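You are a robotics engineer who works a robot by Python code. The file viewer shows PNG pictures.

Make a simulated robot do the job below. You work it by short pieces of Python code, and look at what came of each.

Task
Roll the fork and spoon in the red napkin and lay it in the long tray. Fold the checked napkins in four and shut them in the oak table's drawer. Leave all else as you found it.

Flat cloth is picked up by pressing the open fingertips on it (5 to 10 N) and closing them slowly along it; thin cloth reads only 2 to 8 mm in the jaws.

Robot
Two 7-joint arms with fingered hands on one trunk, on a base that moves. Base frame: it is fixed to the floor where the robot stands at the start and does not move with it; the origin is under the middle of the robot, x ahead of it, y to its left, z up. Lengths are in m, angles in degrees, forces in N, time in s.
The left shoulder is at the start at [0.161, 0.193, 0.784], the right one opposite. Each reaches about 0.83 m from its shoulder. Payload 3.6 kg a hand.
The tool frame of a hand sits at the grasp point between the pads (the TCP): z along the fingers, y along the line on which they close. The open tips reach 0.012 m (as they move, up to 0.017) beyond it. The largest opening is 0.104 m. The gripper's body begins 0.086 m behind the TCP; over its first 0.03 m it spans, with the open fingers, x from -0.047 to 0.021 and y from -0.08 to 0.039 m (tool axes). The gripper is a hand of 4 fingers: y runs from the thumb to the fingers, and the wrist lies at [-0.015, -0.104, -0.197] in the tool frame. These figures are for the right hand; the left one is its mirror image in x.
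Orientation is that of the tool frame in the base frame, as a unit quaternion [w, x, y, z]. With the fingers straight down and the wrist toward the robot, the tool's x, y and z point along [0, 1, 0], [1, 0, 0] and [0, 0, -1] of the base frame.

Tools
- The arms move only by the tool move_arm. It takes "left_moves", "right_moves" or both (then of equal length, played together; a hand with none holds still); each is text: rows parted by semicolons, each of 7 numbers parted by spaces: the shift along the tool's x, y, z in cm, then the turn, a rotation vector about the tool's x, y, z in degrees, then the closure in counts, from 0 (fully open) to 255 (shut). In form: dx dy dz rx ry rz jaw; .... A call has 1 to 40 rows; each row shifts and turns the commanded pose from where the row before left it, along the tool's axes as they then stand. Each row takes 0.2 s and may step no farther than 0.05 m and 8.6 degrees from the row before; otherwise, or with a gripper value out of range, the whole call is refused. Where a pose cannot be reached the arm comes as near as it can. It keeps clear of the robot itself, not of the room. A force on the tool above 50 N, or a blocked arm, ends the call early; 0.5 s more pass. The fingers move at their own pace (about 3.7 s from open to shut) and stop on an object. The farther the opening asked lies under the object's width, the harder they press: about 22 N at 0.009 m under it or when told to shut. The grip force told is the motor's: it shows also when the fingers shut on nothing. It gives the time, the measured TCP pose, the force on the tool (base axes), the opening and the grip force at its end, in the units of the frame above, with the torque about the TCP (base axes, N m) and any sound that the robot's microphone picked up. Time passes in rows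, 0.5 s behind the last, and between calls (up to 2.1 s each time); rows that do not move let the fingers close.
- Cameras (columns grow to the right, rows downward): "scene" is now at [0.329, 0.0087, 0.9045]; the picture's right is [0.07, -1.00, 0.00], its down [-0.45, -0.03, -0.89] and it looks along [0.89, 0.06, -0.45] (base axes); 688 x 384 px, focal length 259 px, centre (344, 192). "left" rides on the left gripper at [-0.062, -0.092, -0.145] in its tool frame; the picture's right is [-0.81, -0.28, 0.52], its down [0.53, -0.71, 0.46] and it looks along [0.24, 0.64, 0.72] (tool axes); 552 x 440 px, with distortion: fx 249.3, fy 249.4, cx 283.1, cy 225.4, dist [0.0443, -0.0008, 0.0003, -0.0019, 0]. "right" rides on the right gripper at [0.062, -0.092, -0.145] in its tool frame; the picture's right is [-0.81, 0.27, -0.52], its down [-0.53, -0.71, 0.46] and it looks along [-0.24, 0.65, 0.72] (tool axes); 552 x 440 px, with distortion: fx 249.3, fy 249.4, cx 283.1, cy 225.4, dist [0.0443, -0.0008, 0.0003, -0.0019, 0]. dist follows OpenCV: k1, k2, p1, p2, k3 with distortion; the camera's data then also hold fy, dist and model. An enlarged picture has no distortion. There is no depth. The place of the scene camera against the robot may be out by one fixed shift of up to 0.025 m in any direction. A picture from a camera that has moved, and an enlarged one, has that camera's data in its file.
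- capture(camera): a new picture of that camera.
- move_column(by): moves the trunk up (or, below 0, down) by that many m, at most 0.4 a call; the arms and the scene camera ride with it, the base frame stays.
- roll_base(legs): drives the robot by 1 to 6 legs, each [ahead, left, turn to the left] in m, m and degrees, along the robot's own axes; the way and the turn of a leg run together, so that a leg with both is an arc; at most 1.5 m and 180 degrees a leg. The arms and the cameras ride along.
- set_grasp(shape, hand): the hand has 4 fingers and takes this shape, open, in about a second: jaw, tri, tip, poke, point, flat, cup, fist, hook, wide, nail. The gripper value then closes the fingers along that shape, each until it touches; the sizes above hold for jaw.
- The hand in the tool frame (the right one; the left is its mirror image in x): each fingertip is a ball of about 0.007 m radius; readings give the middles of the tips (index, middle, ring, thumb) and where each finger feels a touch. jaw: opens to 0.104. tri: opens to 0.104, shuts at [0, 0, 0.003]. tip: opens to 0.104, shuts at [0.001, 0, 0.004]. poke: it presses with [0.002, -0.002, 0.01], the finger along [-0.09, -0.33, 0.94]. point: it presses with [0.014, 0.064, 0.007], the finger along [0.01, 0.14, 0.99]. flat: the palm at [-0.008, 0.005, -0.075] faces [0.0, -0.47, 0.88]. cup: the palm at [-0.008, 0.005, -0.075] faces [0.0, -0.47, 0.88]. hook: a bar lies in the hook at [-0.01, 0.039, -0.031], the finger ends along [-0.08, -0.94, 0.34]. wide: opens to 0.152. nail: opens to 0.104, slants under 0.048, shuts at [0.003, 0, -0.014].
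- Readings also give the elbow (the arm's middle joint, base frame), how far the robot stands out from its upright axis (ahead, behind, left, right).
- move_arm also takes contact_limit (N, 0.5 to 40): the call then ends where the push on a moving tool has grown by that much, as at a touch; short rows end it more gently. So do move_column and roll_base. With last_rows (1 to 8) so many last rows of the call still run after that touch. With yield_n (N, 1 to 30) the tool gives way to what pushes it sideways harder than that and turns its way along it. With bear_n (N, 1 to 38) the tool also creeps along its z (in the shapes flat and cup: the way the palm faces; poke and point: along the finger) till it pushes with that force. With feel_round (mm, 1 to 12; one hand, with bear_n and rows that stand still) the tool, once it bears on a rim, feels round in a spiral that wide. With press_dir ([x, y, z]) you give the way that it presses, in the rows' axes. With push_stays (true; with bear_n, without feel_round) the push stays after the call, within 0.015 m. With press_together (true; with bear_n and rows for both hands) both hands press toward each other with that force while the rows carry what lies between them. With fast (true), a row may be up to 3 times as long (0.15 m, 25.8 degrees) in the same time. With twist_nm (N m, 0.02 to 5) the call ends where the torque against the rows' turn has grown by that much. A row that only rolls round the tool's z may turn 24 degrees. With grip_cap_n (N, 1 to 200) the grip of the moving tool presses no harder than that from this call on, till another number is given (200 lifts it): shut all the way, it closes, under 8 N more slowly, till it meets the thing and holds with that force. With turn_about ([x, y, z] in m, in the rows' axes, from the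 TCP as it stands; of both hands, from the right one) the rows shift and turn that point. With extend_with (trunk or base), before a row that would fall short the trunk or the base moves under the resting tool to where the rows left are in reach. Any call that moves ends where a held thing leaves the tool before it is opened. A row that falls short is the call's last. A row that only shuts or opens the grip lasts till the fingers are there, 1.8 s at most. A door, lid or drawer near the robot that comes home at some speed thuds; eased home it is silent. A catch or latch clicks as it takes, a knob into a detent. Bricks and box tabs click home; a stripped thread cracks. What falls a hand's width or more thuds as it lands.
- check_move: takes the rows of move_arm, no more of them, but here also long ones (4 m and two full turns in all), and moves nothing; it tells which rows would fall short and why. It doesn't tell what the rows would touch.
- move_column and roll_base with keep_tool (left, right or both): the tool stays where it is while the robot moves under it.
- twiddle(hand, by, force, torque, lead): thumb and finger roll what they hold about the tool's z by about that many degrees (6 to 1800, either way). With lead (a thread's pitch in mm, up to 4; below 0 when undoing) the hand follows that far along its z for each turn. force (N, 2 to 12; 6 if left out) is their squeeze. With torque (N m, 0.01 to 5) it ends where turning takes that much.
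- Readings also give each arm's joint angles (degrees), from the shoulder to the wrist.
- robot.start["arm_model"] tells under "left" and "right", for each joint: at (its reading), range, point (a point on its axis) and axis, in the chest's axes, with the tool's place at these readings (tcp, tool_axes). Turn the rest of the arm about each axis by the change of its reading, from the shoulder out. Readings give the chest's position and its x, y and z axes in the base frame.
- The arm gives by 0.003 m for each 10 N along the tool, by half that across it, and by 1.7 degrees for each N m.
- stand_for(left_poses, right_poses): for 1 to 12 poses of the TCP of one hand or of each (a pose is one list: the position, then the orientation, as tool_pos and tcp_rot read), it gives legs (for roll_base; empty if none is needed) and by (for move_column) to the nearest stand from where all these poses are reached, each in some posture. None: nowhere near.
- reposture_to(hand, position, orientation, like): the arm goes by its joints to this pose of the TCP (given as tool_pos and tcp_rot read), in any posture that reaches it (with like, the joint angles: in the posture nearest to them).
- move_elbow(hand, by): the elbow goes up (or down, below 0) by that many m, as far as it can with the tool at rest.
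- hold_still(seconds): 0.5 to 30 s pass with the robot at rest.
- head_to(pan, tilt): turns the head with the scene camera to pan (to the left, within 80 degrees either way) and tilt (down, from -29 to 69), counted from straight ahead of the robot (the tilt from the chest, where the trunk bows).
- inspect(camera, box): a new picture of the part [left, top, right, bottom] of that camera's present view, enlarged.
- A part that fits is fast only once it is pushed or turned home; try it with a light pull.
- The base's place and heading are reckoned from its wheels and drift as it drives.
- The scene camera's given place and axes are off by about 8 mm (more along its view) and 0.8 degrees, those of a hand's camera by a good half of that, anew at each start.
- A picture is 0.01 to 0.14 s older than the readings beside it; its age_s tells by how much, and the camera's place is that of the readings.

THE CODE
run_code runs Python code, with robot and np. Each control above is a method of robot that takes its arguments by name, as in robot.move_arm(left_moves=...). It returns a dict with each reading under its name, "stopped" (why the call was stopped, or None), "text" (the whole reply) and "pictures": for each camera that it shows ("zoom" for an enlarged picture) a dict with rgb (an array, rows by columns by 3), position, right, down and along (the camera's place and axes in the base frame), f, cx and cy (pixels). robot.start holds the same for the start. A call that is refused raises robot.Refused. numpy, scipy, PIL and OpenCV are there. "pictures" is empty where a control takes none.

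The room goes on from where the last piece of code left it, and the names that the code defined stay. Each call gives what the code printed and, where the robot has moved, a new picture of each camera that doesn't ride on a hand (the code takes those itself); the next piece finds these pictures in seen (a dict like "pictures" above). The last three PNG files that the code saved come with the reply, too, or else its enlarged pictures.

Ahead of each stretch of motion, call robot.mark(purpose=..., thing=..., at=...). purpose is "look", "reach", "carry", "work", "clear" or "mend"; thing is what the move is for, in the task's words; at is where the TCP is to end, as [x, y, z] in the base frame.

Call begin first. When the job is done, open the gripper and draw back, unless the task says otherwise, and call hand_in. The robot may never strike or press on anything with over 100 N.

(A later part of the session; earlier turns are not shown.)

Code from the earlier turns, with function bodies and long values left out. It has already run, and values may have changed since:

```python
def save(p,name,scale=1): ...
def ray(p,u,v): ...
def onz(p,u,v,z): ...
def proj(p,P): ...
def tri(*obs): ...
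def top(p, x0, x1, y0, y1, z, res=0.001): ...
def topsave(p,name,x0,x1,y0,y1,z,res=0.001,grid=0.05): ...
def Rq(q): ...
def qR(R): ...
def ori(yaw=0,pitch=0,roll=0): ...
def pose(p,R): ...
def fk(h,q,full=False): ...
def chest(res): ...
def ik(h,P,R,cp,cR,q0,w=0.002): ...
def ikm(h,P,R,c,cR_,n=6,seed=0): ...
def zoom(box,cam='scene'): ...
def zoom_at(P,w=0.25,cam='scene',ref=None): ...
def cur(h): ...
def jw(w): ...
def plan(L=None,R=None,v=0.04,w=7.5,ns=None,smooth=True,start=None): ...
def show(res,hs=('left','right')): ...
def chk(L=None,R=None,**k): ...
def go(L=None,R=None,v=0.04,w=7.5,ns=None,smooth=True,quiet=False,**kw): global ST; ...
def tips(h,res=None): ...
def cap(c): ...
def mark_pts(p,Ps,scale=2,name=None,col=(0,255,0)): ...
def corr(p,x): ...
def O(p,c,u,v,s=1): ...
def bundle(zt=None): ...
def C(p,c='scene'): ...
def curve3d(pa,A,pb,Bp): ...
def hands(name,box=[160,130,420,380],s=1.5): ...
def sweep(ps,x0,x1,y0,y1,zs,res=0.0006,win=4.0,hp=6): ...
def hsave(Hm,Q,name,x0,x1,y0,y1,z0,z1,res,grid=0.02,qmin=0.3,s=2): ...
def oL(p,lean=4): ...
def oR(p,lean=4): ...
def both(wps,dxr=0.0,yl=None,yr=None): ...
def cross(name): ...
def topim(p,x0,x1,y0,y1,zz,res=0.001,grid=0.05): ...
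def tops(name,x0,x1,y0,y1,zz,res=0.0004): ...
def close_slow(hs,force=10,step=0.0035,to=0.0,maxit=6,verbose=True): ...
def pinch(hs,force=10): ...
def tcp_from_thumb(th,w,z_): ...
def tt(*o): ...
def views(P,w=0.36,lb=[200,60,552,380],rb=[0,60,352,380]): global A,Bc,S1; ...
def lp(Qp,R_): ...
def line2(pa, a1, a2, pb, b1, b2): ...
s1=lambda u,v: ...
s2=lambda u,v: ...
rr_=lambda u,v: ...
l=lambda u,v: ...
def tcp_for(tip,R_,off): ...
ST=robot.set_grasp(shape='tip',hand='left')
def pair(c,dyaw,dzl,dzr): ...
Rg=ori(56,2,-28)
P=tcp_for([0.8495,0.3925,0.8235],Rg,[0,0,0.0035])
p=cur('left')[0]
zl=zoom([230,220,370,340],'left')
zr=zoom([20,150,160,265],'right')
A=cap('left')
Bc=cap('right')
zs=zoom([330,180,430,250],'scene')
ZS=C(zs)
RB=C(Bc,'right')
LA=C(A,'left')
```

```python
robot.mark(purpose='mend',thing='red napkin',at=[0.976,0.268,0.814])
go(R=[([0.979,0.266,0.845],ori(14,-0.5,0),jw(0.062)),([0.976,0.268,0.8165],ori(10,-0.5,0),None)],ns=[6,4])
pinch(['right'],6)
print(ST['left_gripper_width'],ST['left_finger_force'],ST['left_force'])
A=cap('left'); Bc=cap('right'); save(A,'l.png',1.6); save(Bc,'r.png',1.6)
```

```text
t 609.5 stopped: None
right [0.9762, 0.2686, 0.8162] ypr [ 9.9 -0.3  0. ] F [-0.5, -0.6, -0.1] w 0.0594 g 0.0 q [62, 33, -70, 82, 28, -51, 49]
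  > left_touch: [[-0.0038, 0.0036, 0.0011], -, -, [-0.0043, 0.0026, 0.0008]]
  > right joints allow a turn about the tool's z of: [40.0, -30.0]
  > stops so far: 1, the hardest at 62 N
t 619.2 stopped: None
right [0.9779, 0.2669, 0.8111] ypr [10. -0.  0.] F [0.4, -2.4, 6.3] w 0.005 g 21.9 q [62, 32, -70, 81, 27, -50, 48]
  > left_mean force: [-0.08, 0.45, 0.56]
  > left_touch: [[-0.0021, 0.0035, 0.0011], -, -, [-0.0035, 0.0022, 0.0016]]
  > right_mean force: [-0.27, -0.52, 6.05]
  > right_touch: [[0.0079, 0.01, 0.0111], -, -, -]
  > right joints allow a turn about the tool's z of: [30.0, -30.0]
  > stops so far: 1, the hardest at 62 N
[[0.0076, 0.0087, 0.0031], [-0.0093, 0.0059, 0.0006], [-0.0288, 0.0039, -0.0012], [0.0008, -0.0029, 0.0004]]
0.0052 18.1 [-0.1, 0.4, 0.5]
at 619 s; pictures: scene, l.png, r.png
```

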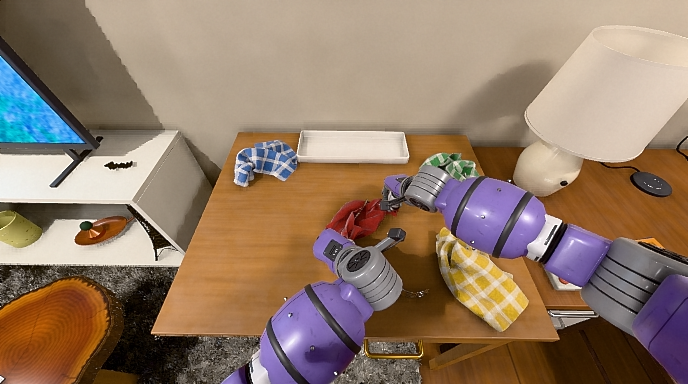

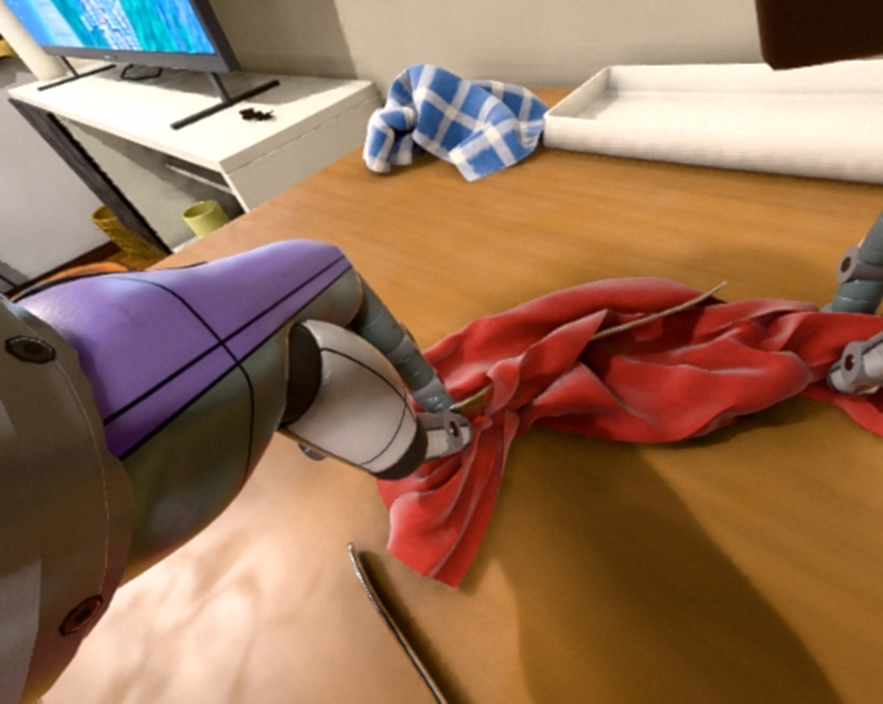

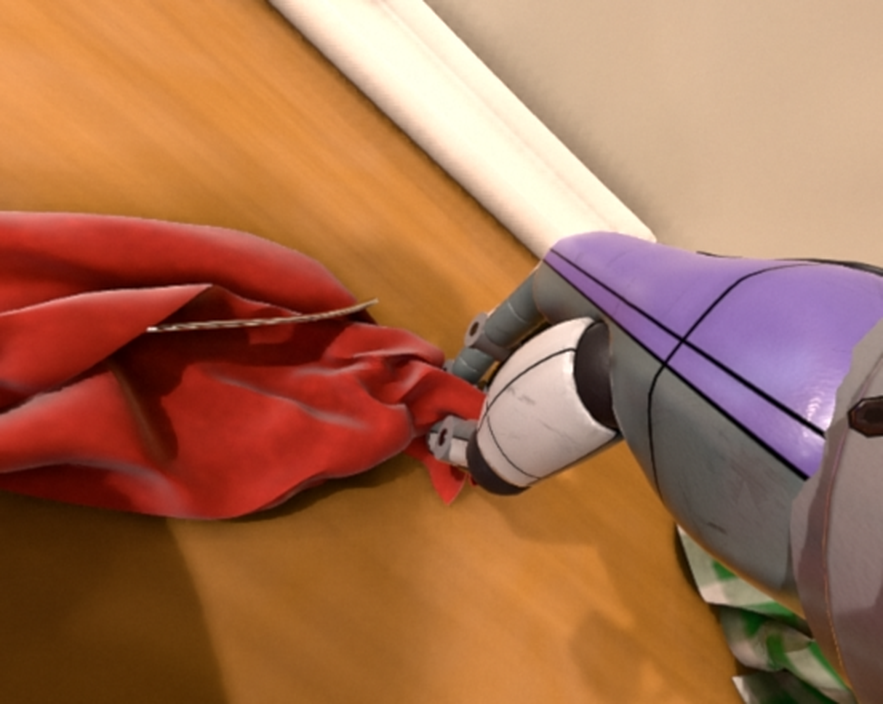

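```python
PR=np.array([0.985,0.272,0.85])
def Lp(d,a,z): return np.array([PR[0]-d*np.sin(np.radians(a)),PR[1]+d*np.cos(np.radians(a)),z])
robot.mark(purpose='mend',thing='spoon',at=list(Lp(0.225,25,0.845)))
go(R=[([0.978,0.267,0.819],None,None),([0.982,0.27,0.835],None,None),(PR,None,None),(PR,None,None)],
   L=[(None,None,None),(Lp(0.185,46,0.838),ori(46,2,-22),None),(Lp(0.195,36,0.845),ori(30,2,-20),None),(Lp(0.225,25,0.845),ori(18,2,-18),None)],ns=[2,4,5,6],contact_limit=5,grip_cap_n=20)
print(ST['left_fingertips'],ST['right_fingertips'])
A=cap('left'); Bc=cap('right'); save(A,'l.png',1.6); save(Bc,'r.png',1.6)
zs=zoom([290,170,420,270],'scene'); ZS=C(zs); save(zs,'zs.png',1.6)
```

```text
t 624.3 stopped: None
left [0.8901, 0.4764, 0.8455] ypr [ 18.2   2.2 -18.3] F [0.3, 0.5, -0.4] w 0.0052 g 19.7 q [32, 30, -44, 110, 1, -68, 75]
right [0.984, 0.2731, 0.8463] ypr [ 9.9 -0.3 -0.1] F [-0.2, -0.6, -0.3] w 0.0013 g 20.1 q [64, 33, -69, 85, 30, -56, 47]
  > left_touch: [[-0.0023, 0.0037, 0.0018], -, -, [-0.0028, 0.0022, 0.0021]]
  > left joints allow a turn about the tool's z of: [60.0, -100.0]
  > right joints allow a turn about the tool's z of: [100.0, -90.0]
  > stops so far: 1, the hardest at 62 N
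[[-0.0016, 0.0075, 0.0018], [0.0085, -0.0019, -0.059], [0.025, -0.0046, -0.0658], [-0.0045, -0.0036, 0.0011]] [[0.007, 0.0098, 0.005], [-0.0116, 0.0049, 0.003], [-0.028, 0.0033, -0.0002], [0.0008, -0.0029, 0.0004]]
at 624 s; pictures: scene, l.png, r.png, zs.png
```

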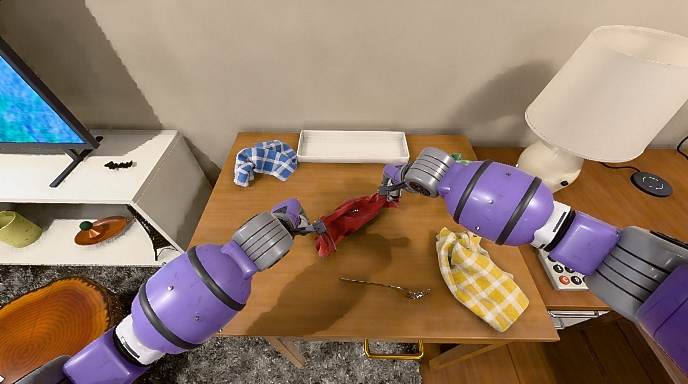

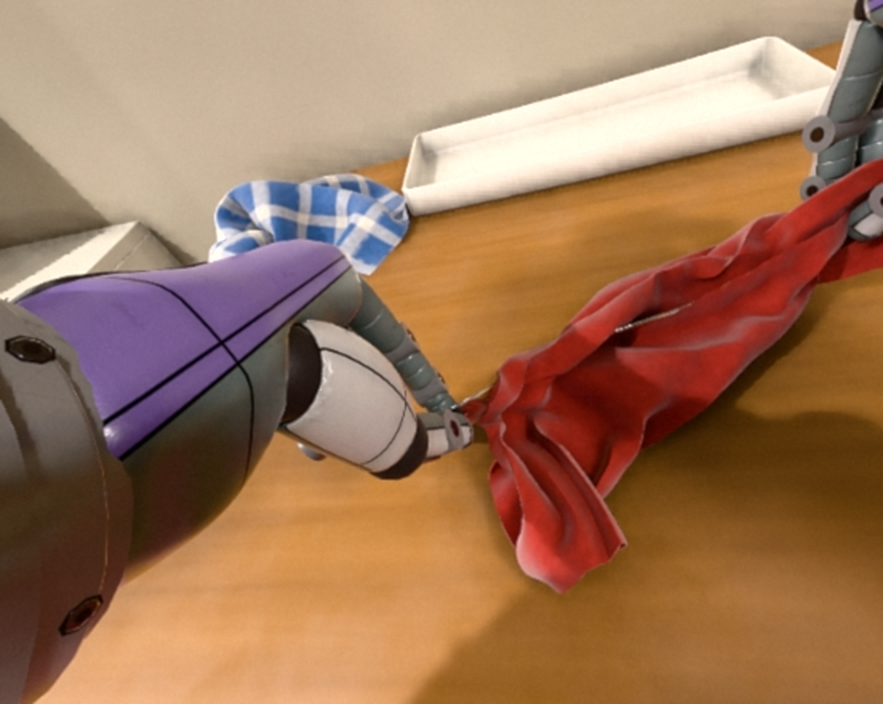

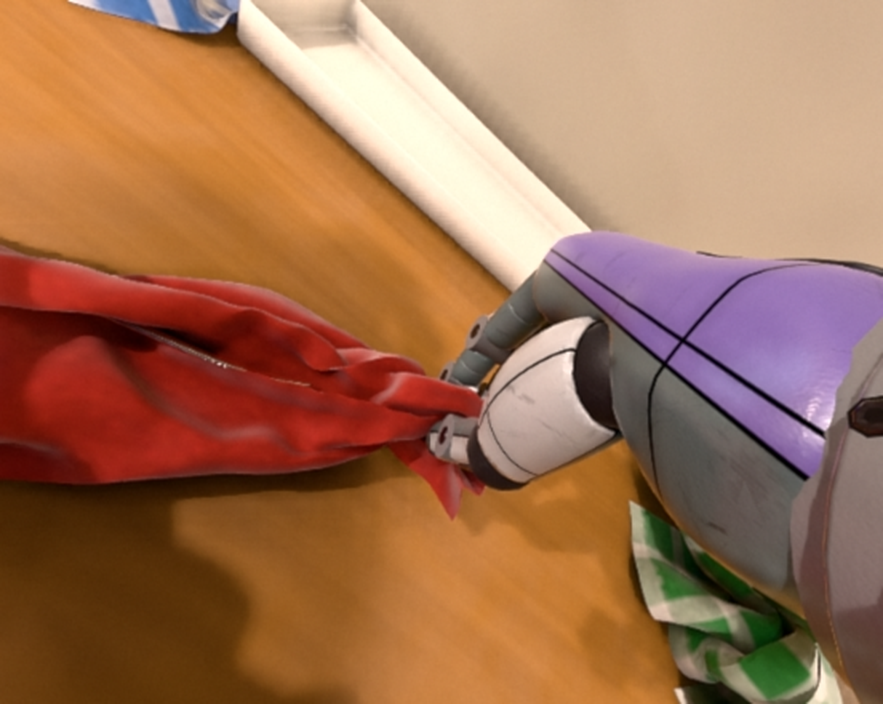

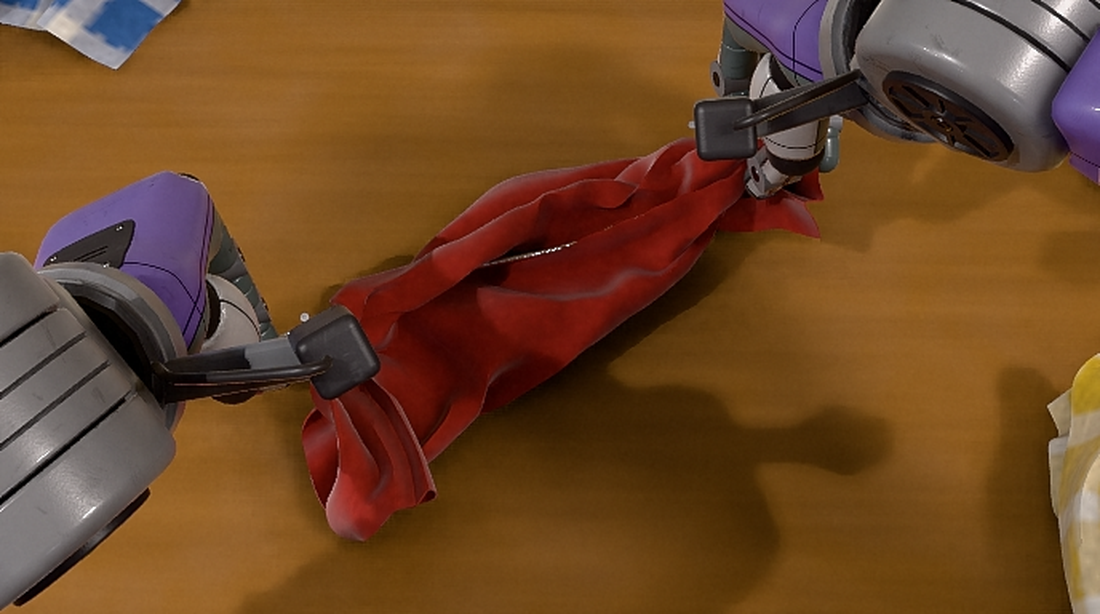

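```python
robot.mark(purpose='mend',thing='spoon',at=list(Lp(0.31,23,0.84)))
go(L=[(Lp(0.31,23,0.84),ori(16,2,-18),None)],ns=[14],contact_limit=6)
print(ST['left_fingertips'],ST['right_fingertips'],ST['right_force'],ST['right_finger_force'])
A=cap('left'); save(A,'l.png',1.6)
zs=zoom([270,170,420,280],'scene'); ZS=C(zs); save(zs,'zs.png',1.8)
```

```text
t 627.6 stopped: stopped in row 12 (left hand): the force on the tool changed by as much as was asked; the commanded pose now lies on the row's line, as far along as the tool got
left [0.8721, 0.5312, 0.8424] ypr [ 16.4   2.  -18. ] F [1.8, -3.1, -0.2] w 0.0052 g 19.6 q [27, 39, -40, 114, 7, -62, 73]
  > left_touch: [[-0.0021, 0.0041, 0.0028], -, -, [-0.0041, 0.0019, 0.0025]]
  > left joints allow a turn about the tool's z of: [50.0, -100.0]
  > stops so far: 1, the hardest at 62 N
  > stopped in row 12 (left hand): the force on the tool changed by as much as was asked; the commanded pose now lies on the row's line, as far along as the tool got
[[-0.0016, 0.0075, 0.0018], [0.0085, -0.0019, -0.059], [0.025, -0.0046, -0.0658], [-0.0045, -0.0036, 0.0011]] [[0.0078, 0.0097, 0.005], [-0.011, 0.0046, 0.0019], [-0.0284, 0.0022, 0.0003], [0.0024, -0.0022, 0.0008]] [-2.0, 3.2, -0.4] 19.9
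at 628 s; pictures: scene, l.png, zs.png
```

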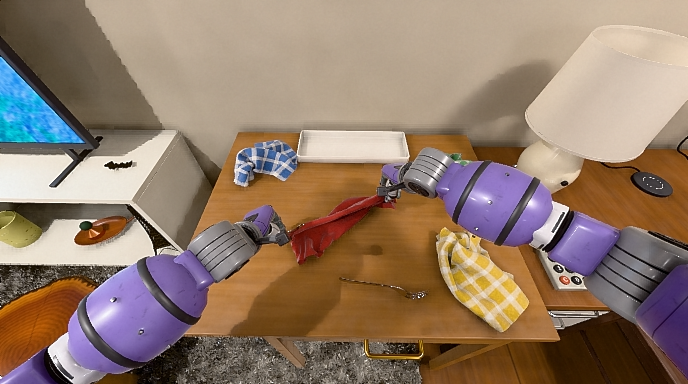

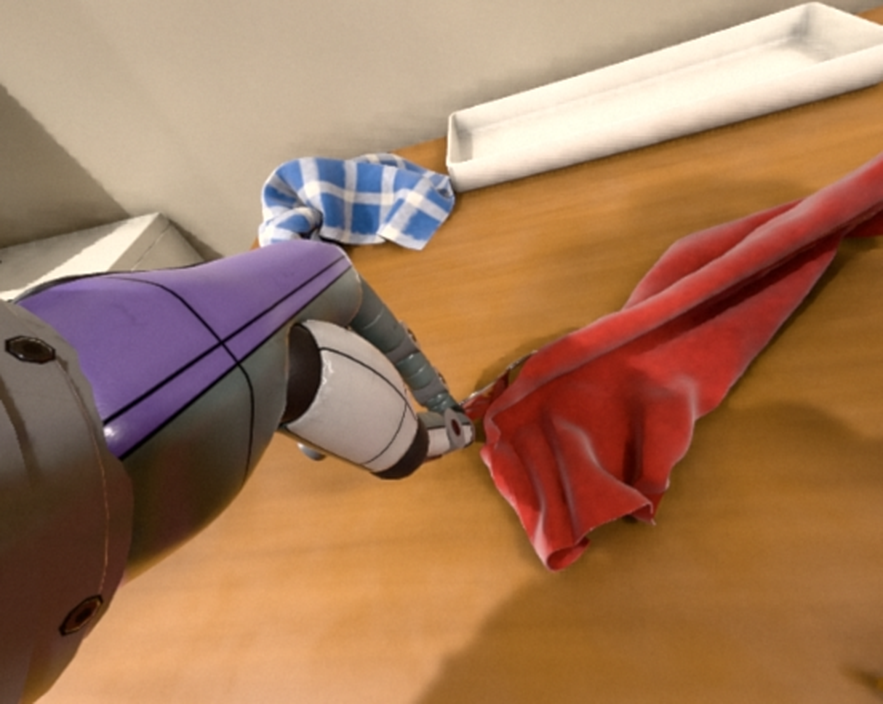

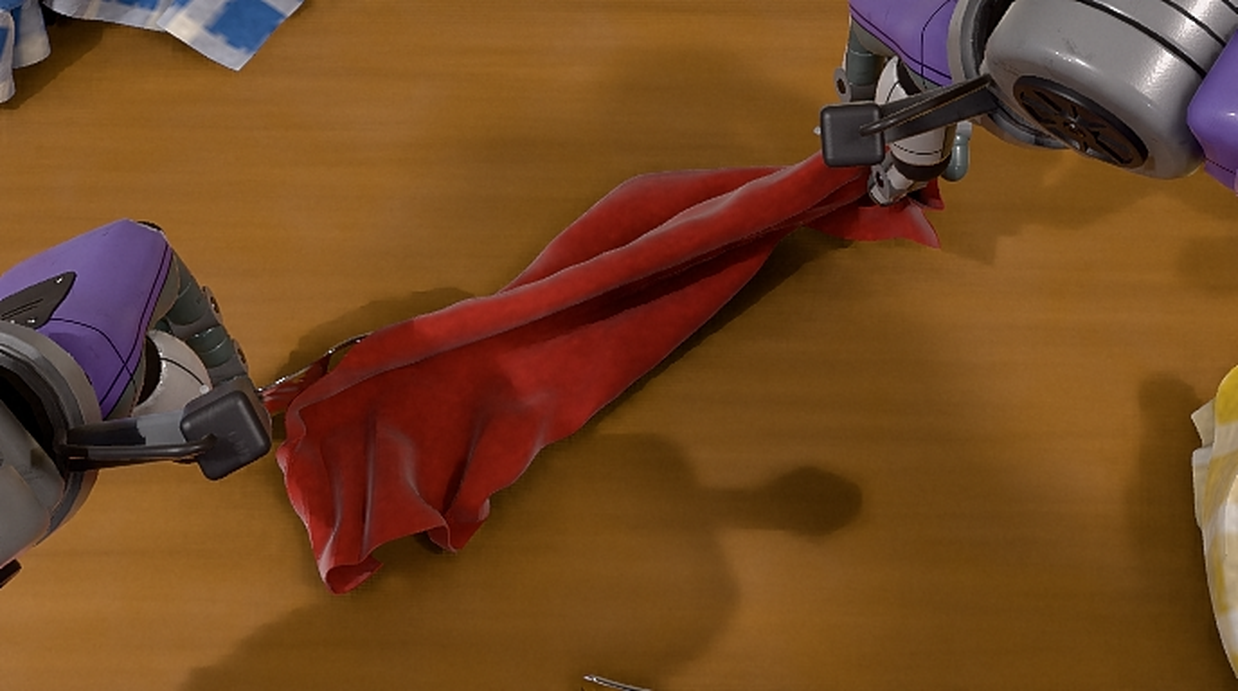

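```python
zl=zoom([270,190,400,320],'left'); ZL=C(zl,'left'); save(zl,'zl.png',2)
zs=zoom([275,210,335,260],'scene'); ZS=C(zs); save(zs,'zs.png',1.8)
Bc=cap('right'); save(Bc,'r.png',1.6)
```

```text
at 628 s; pictures: zl.png, zs.png, r.png
```

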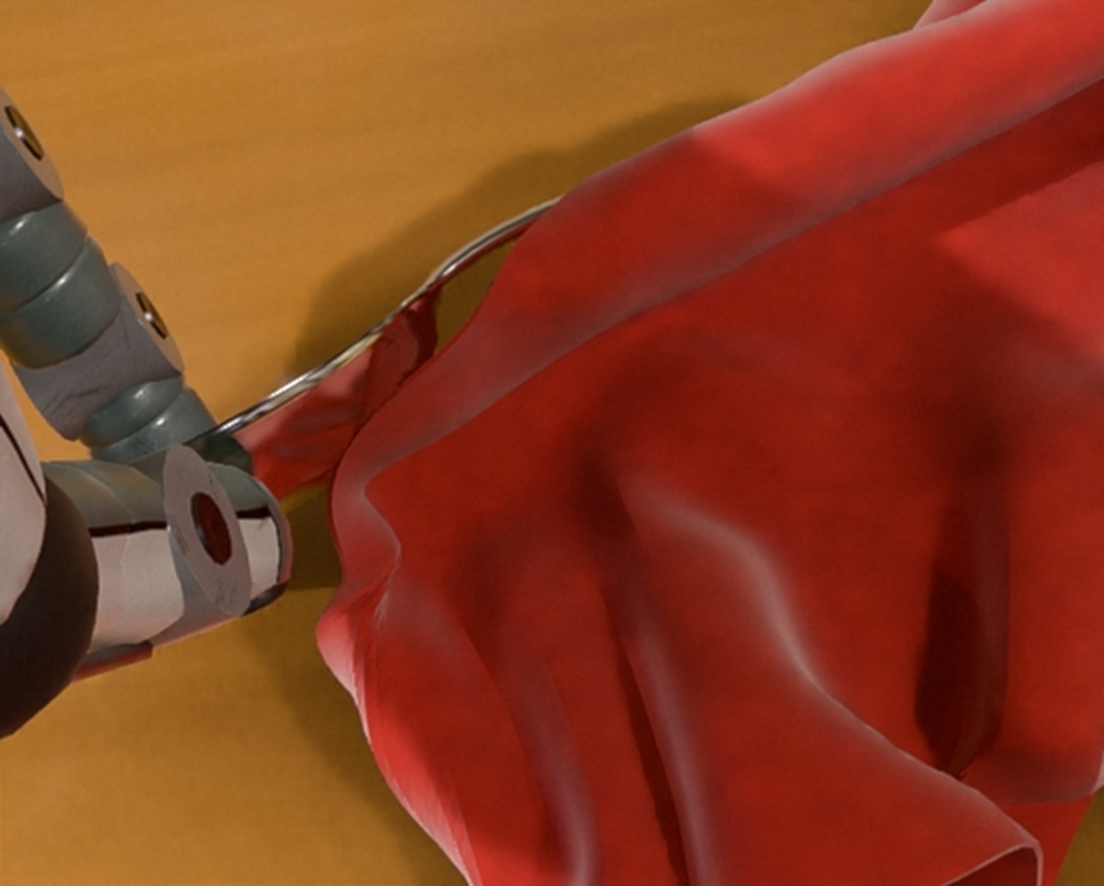

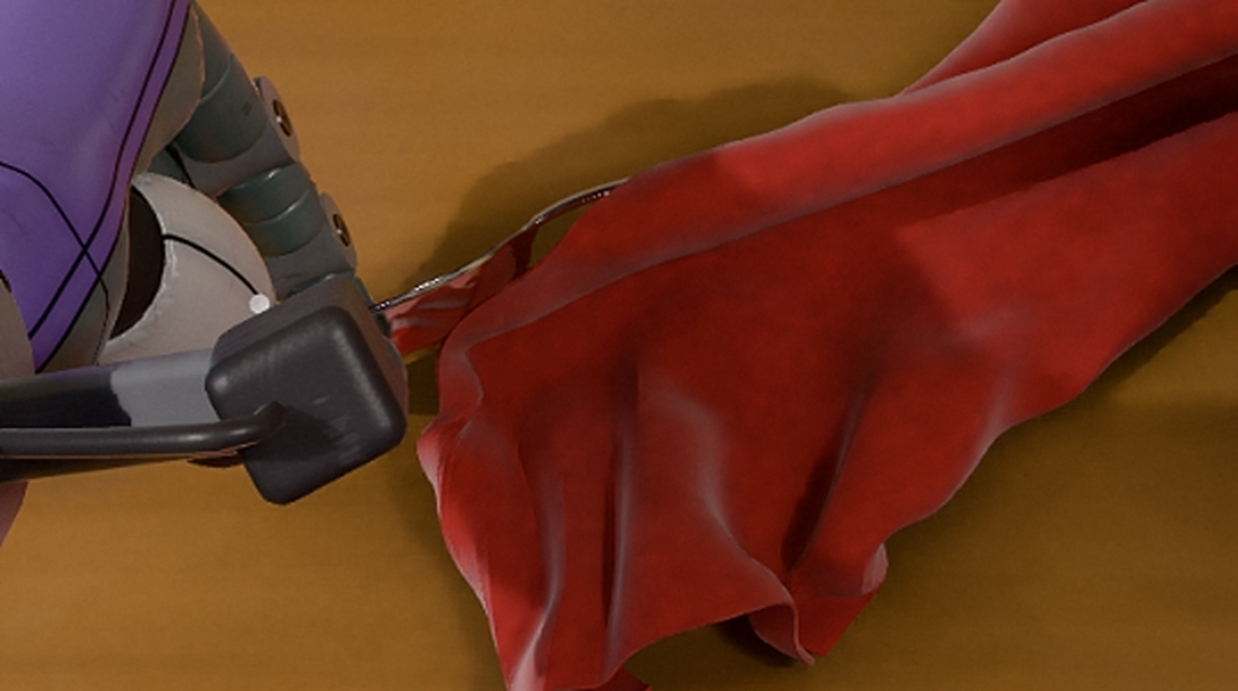

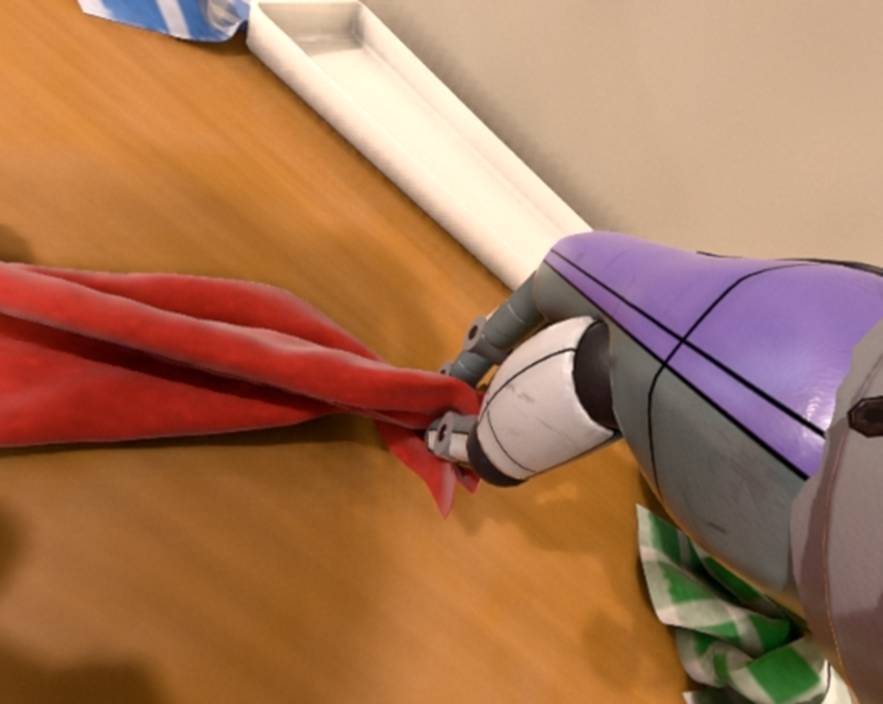

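```python
go(L=[(Lp(0.34,23,0.84),ori(16,2,-18),None)],ns=[14],contact_limit=5)
print(ST['left_fingertips'],ST['right_fingertips'],ST['right_force'],ST['right_finger_force'])
zl=zoom([270,150,470,330],'left'); ZL=C(zl,'left'); save(zl,'zl.png',1.8)
zs=zoom([260,170,420,280],'scene'); ZS=C(zs); save(zs,'zs.png',1.8)
```

```text
t 629.5 stopped: stopped in row 6 (left hand): the force on the tool changed by as much as was asked; the commanded pose now lies on the row's line, as far along as the tool got
left [0.8678, 0.5417, 0.8415] ypr [ 15.8   2.2 -18.1] F [1.9, -3.4, -0.2] w 0.0052 g 20.3 q [25, 41, -38, 114, 8, -60, 73]
  > left_touch: [[-0.003, 0.0041, 0.0025], -, -, [-0.0041, 0.0023, 0.0019]]
  > left joints allow a turn about the tool's z of: [50.0, -100.0]
  > stops so far: 1, the hardest at 62 N
  > stopped in row 6 (left hand): the force on the tool changed by as much as was asked; the commanded pose now lies on the row's line, as far along as the tool got
[[-0.0016, 0.0075, 0.0018], [0.0085, -0.0019, -0.059], [0.025, -0.0046, -0.0658], [-0.0047, -0.0037, 0.001]] [[0.0078, 0.0097, 0.005], [-0.011, 0.0046, 0.0019], [-0.0284, 0.0022, 0.0003], [0.0024, -0.0022, 0.0008]] [-2.1, 4.0, -0.4] 20.1
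at 630 s; pictures: scene, zl.png, zs.png
```

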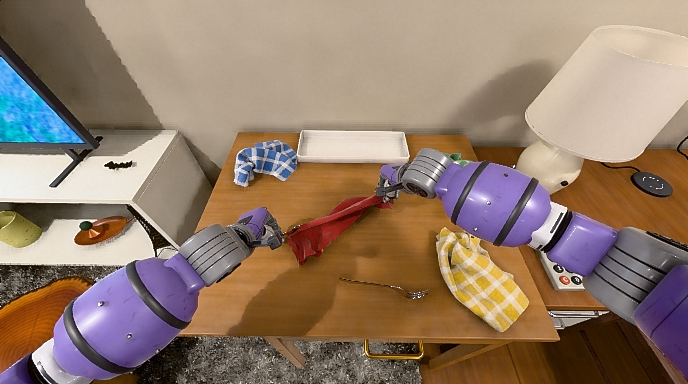

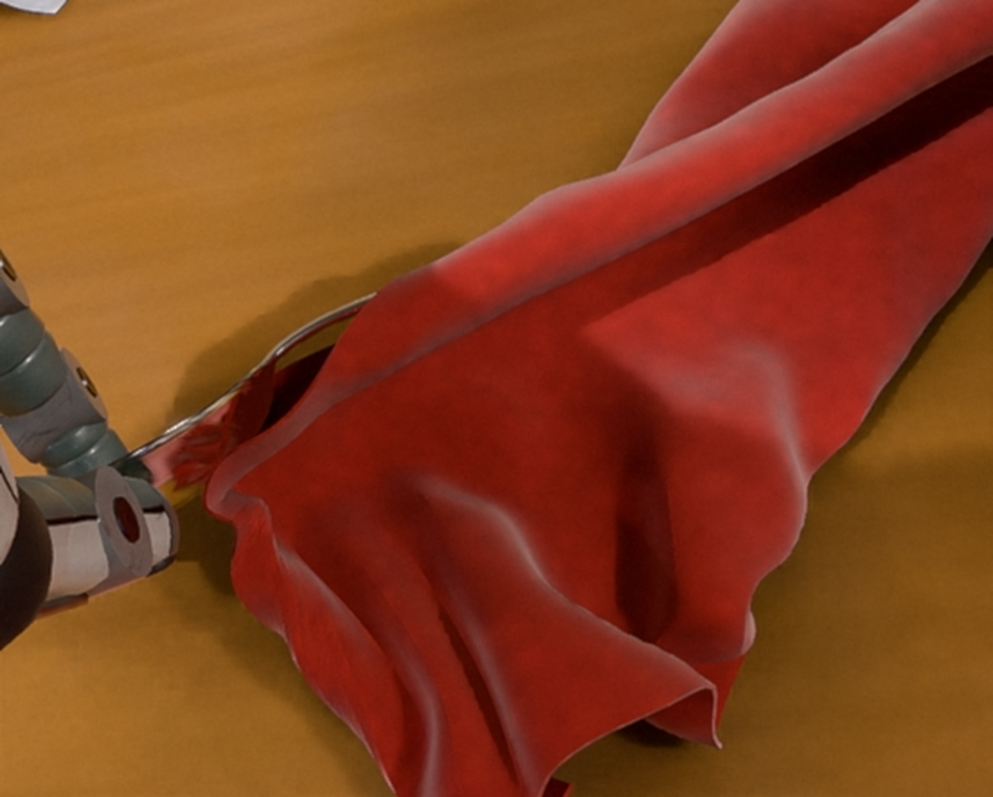

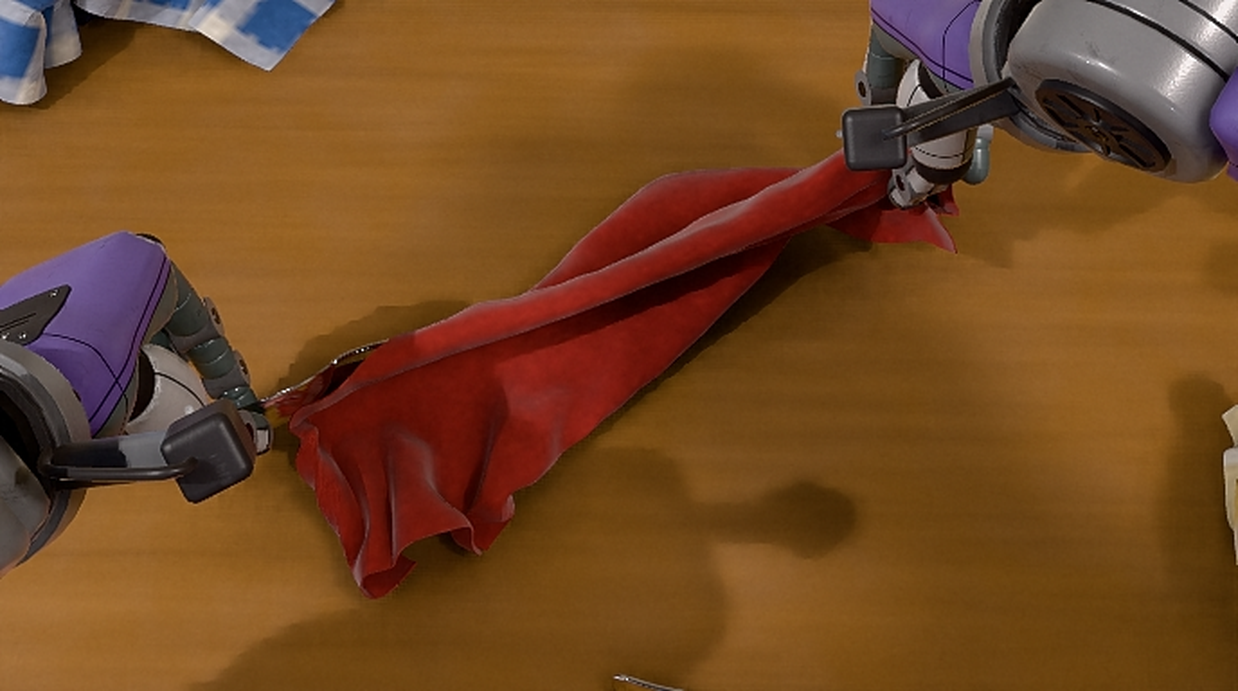

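```python
def dnow(): return float(np.linalg.norm((cur('left')[0]-cur('right')[0])[:2]))
print(dnow())
go(L=[(Lp(dnow()+0.03,23,0.841),ori(16,2,-18),None)],ns=[24],contact_limit=6)
print(dnow(),ST['left_fingertips'],ST['right_fingertips'],ST['right_force'],ST['right_finger_force'])
zl=zoom([270,150,470,330],'left'); ZL=C(zl,'left'); save(zl,'zl.png',1.8)
zs=zoom([260,170,420,280],'scene'); ZS=C(zs); save(zs,'zs.png',1.8)
```

```text
0.28312746246169757
t 636.9 stopped: stopped in row 21 (left hand): the force on the tool changed by as much as was asked; the commanded pose now lies on the row's line, as far along as the tool got
left [0.8654, 0.5522, 0.8417] ypr [ 15.8   2.  -18.3] F [2.7, -5.4, 0.0] w 0.0052 g 20.3 q [24, 43, -38, 115, 10, -59, 73]
  > left_touch: [[-0.0036, 0.0036, 0.0017], -, -, [-0.0046, 0.0024, 0.0027]]
  > left joints allow a turn about the tool's z of: [50.0, -100.0]
  > stops so far: 1, the hardest at 62 N
  > stopped in row 21 (left hand): the force on the tool changed by as much as was asked; the commanded pose now lies on the row's line, as far along as the tool got
0.28729848589924734 [[-0.0016, 0.0075, 0.0018], [0.0085, -0.0019, -0.059], [0.025, -0.0046, -0.0658], [-0.004, -0.0038, 0.0015]] [[0.0078, 0.0097, 0.005], [-0.0112, 0.0034, 0.0022], [-0.0284, 0.0022, 0.0003], [0.0024, -0.0022, 0.0008]] [-2.9, 5.7, -0.3] 20.3
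at 637 s; pictures: scene, zl.png, zs.png
```

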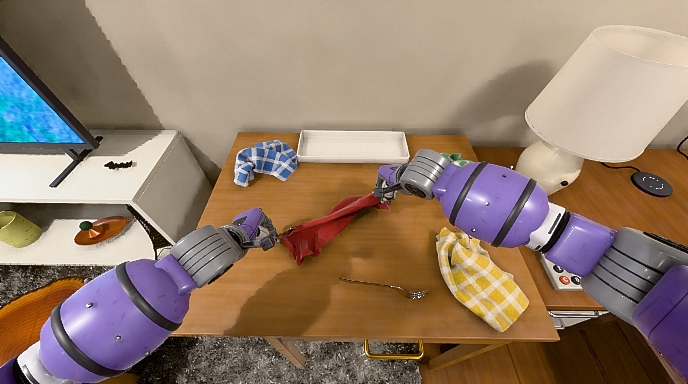

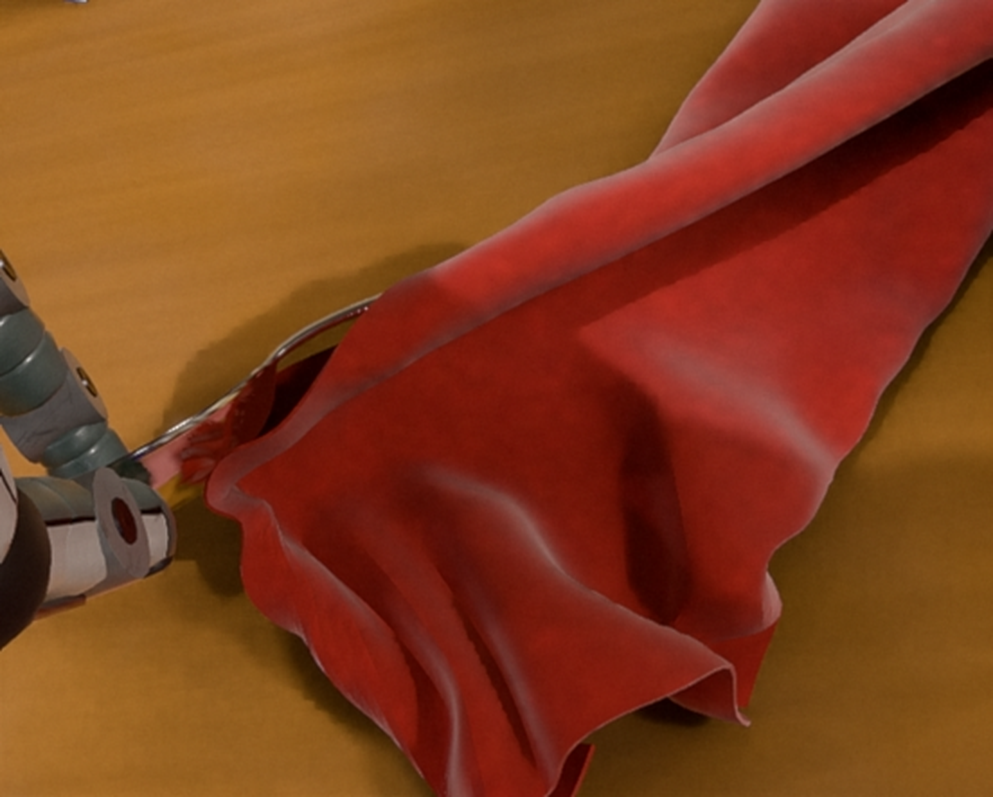

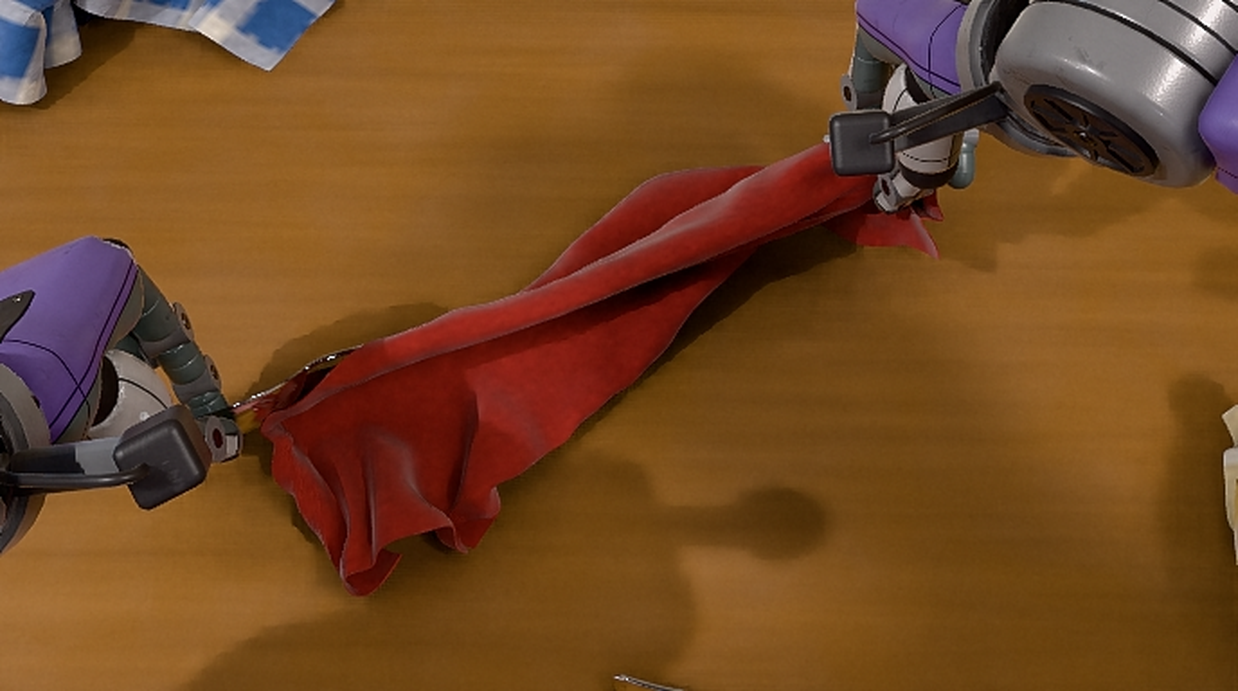

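```python
show(ST)
zl=zoom([285,225,365,305],'left'); ZL=C(zl,'left'); save(zl,'zl.png',2)
zs=zoom([272,220,312,250],'scene'); ZS=C(zs); save(zs,'zs.png',1.8)
Bc=cap('right'); save(Bc,'r.png',1.6)
```

```text
t 636.9 stopped: stopped in row 21 (left hand): the force on the tool changed by as much as was asked; the commanded pose now lies on the row's line, as far along as the tool got
left [0.8654, 0.5522, 0.8417] ypr [ 15.8   2.  -18.3] F [2.7, -5.4, 0.0] w 0.0052 g 20.3 q [24, 43, -38, 115, 10, -59, 73]
right [0.9785, 0.2881, 0.8462] ypr [10.9 -0.3  1.2] F [-2.9, 5.7, -0.3] w 0.0 g 20.3 q [64, 32, -69, 86, 30, -56, 47]
  > left_touch: [[-0.0036, 0.0036, 0.0017], -, -, [-0.0046, 0.0024, 0.0027]]
  > left joints allow a turn about the tool's z of: [50.0, -100.0]
  > stops so far: 1, the hardest at 62 N
  > stopped in row 21 (left hand): the force on the tool changed by as much as was asked; the commanded pose now lies on the row's line, as far along as the tool got
at 637 s; pictures: zl.png, zs.png, r.png
```

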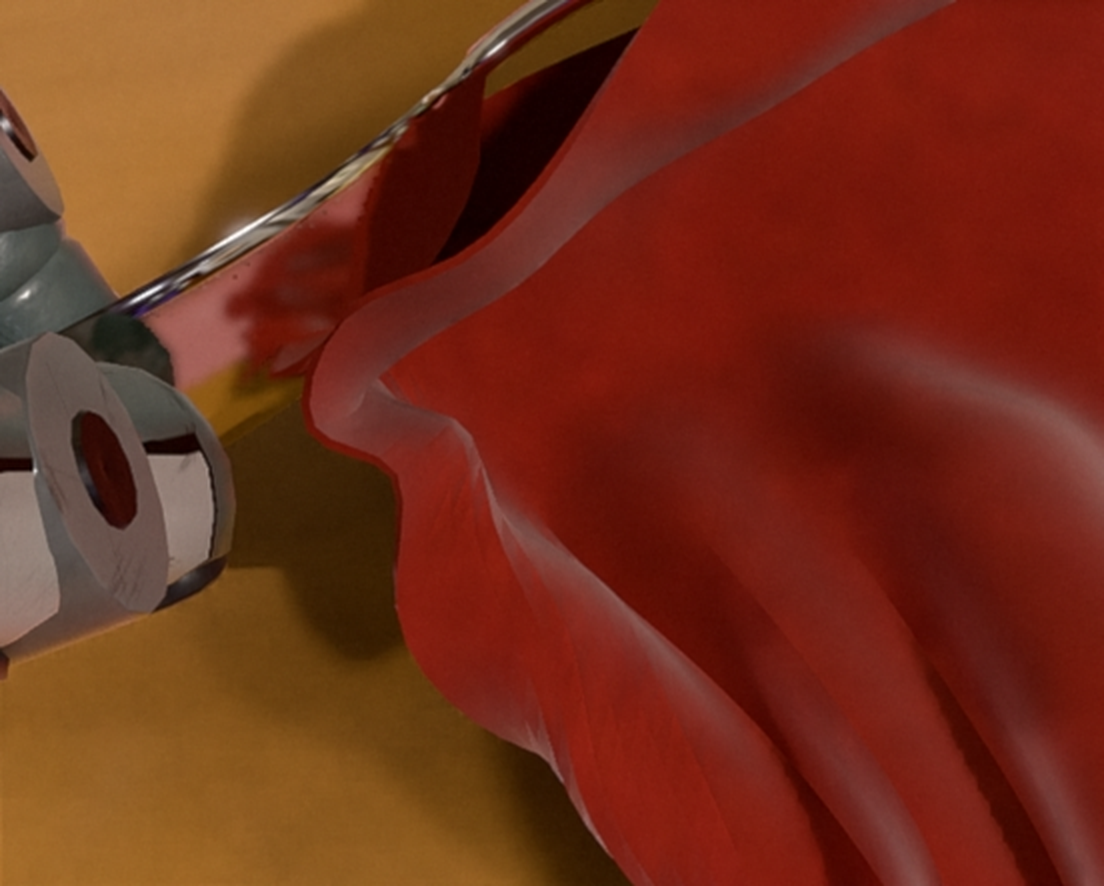

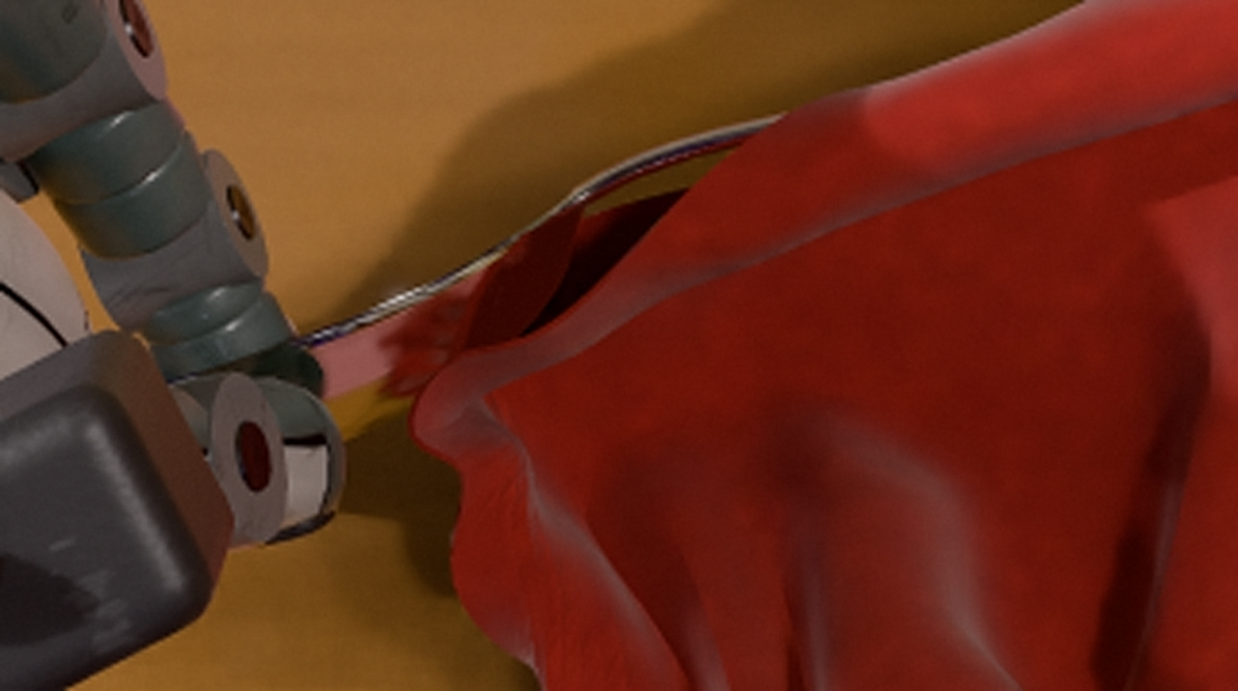

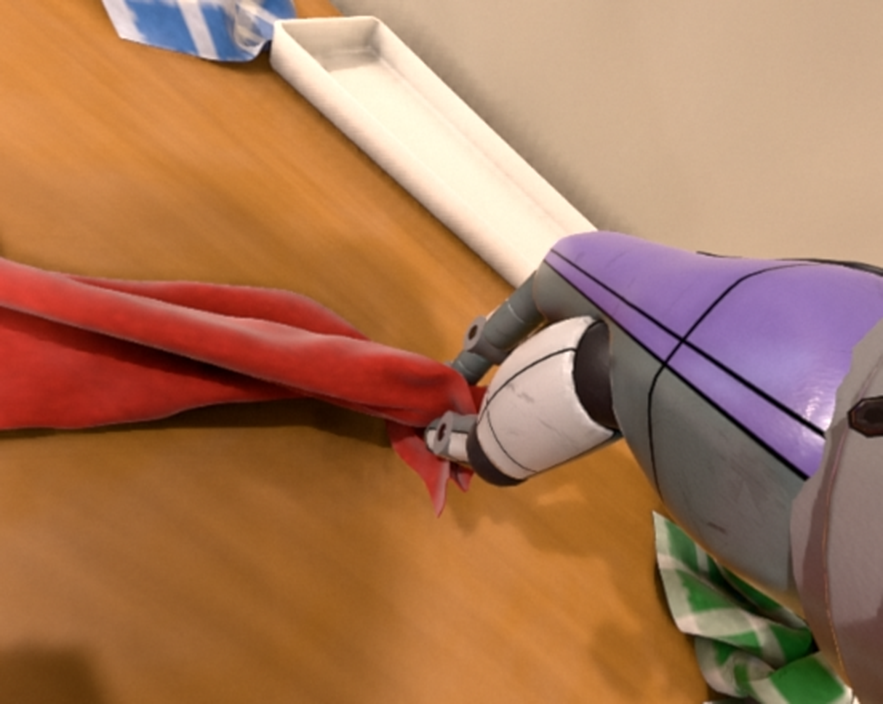

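```python
robot.mark(purpose='mend',thing='spoon',at=list(Lp(0.215,23,0.92)))
go(L=[(Lp(0.27,23,0.855),None,None),(Lp(0.225,23,0.92),ori(16,-15,-18),None)],ns=[3,7])
print(dnow(),ST['left_fingertips'],ST['right_force'])
zl=zoom([260,150,470,340],'left'); ZL=C(zl,'left'); save(zl,'zl.png',2)
zs=zoom([270,170,400,260],'scene'); ZS=C(zs); save(zs,'zs.png',1.8)
Bc=cap('right'); save(Bc,'r.png',1.6)
```

```text
t 639.3 stopped: None
left [0.8979, 0.481, 0.918] ypr [ 16.5 -15.2 -17.1] F [-0.1, 0.7, -0.4] w 0.0052 g 20.1 q [45, 29, -37, 109, 30, -88, 67]
  > left_touch: [[-0.0016, 0.0039, 0.0024], -, -, [-0.0036, 0.0023, 0.0028]]
  > left joints allow a turn about the tool's z of: [200.0, -120.0]
  > stops so far: 1, the hardest at 62 N
0.21264627906455355 [[-0.0016, 0.0075, 0.0018], [0.0085, -0.0019, -0.059], [0.025, -0.0046, -0.0658], [-0.0032, -0.0037, 0.0004]] [-0.3, -0.6, -0.2]
at 640 s; pictures: scene, zl.png, zs.png, r.png
```

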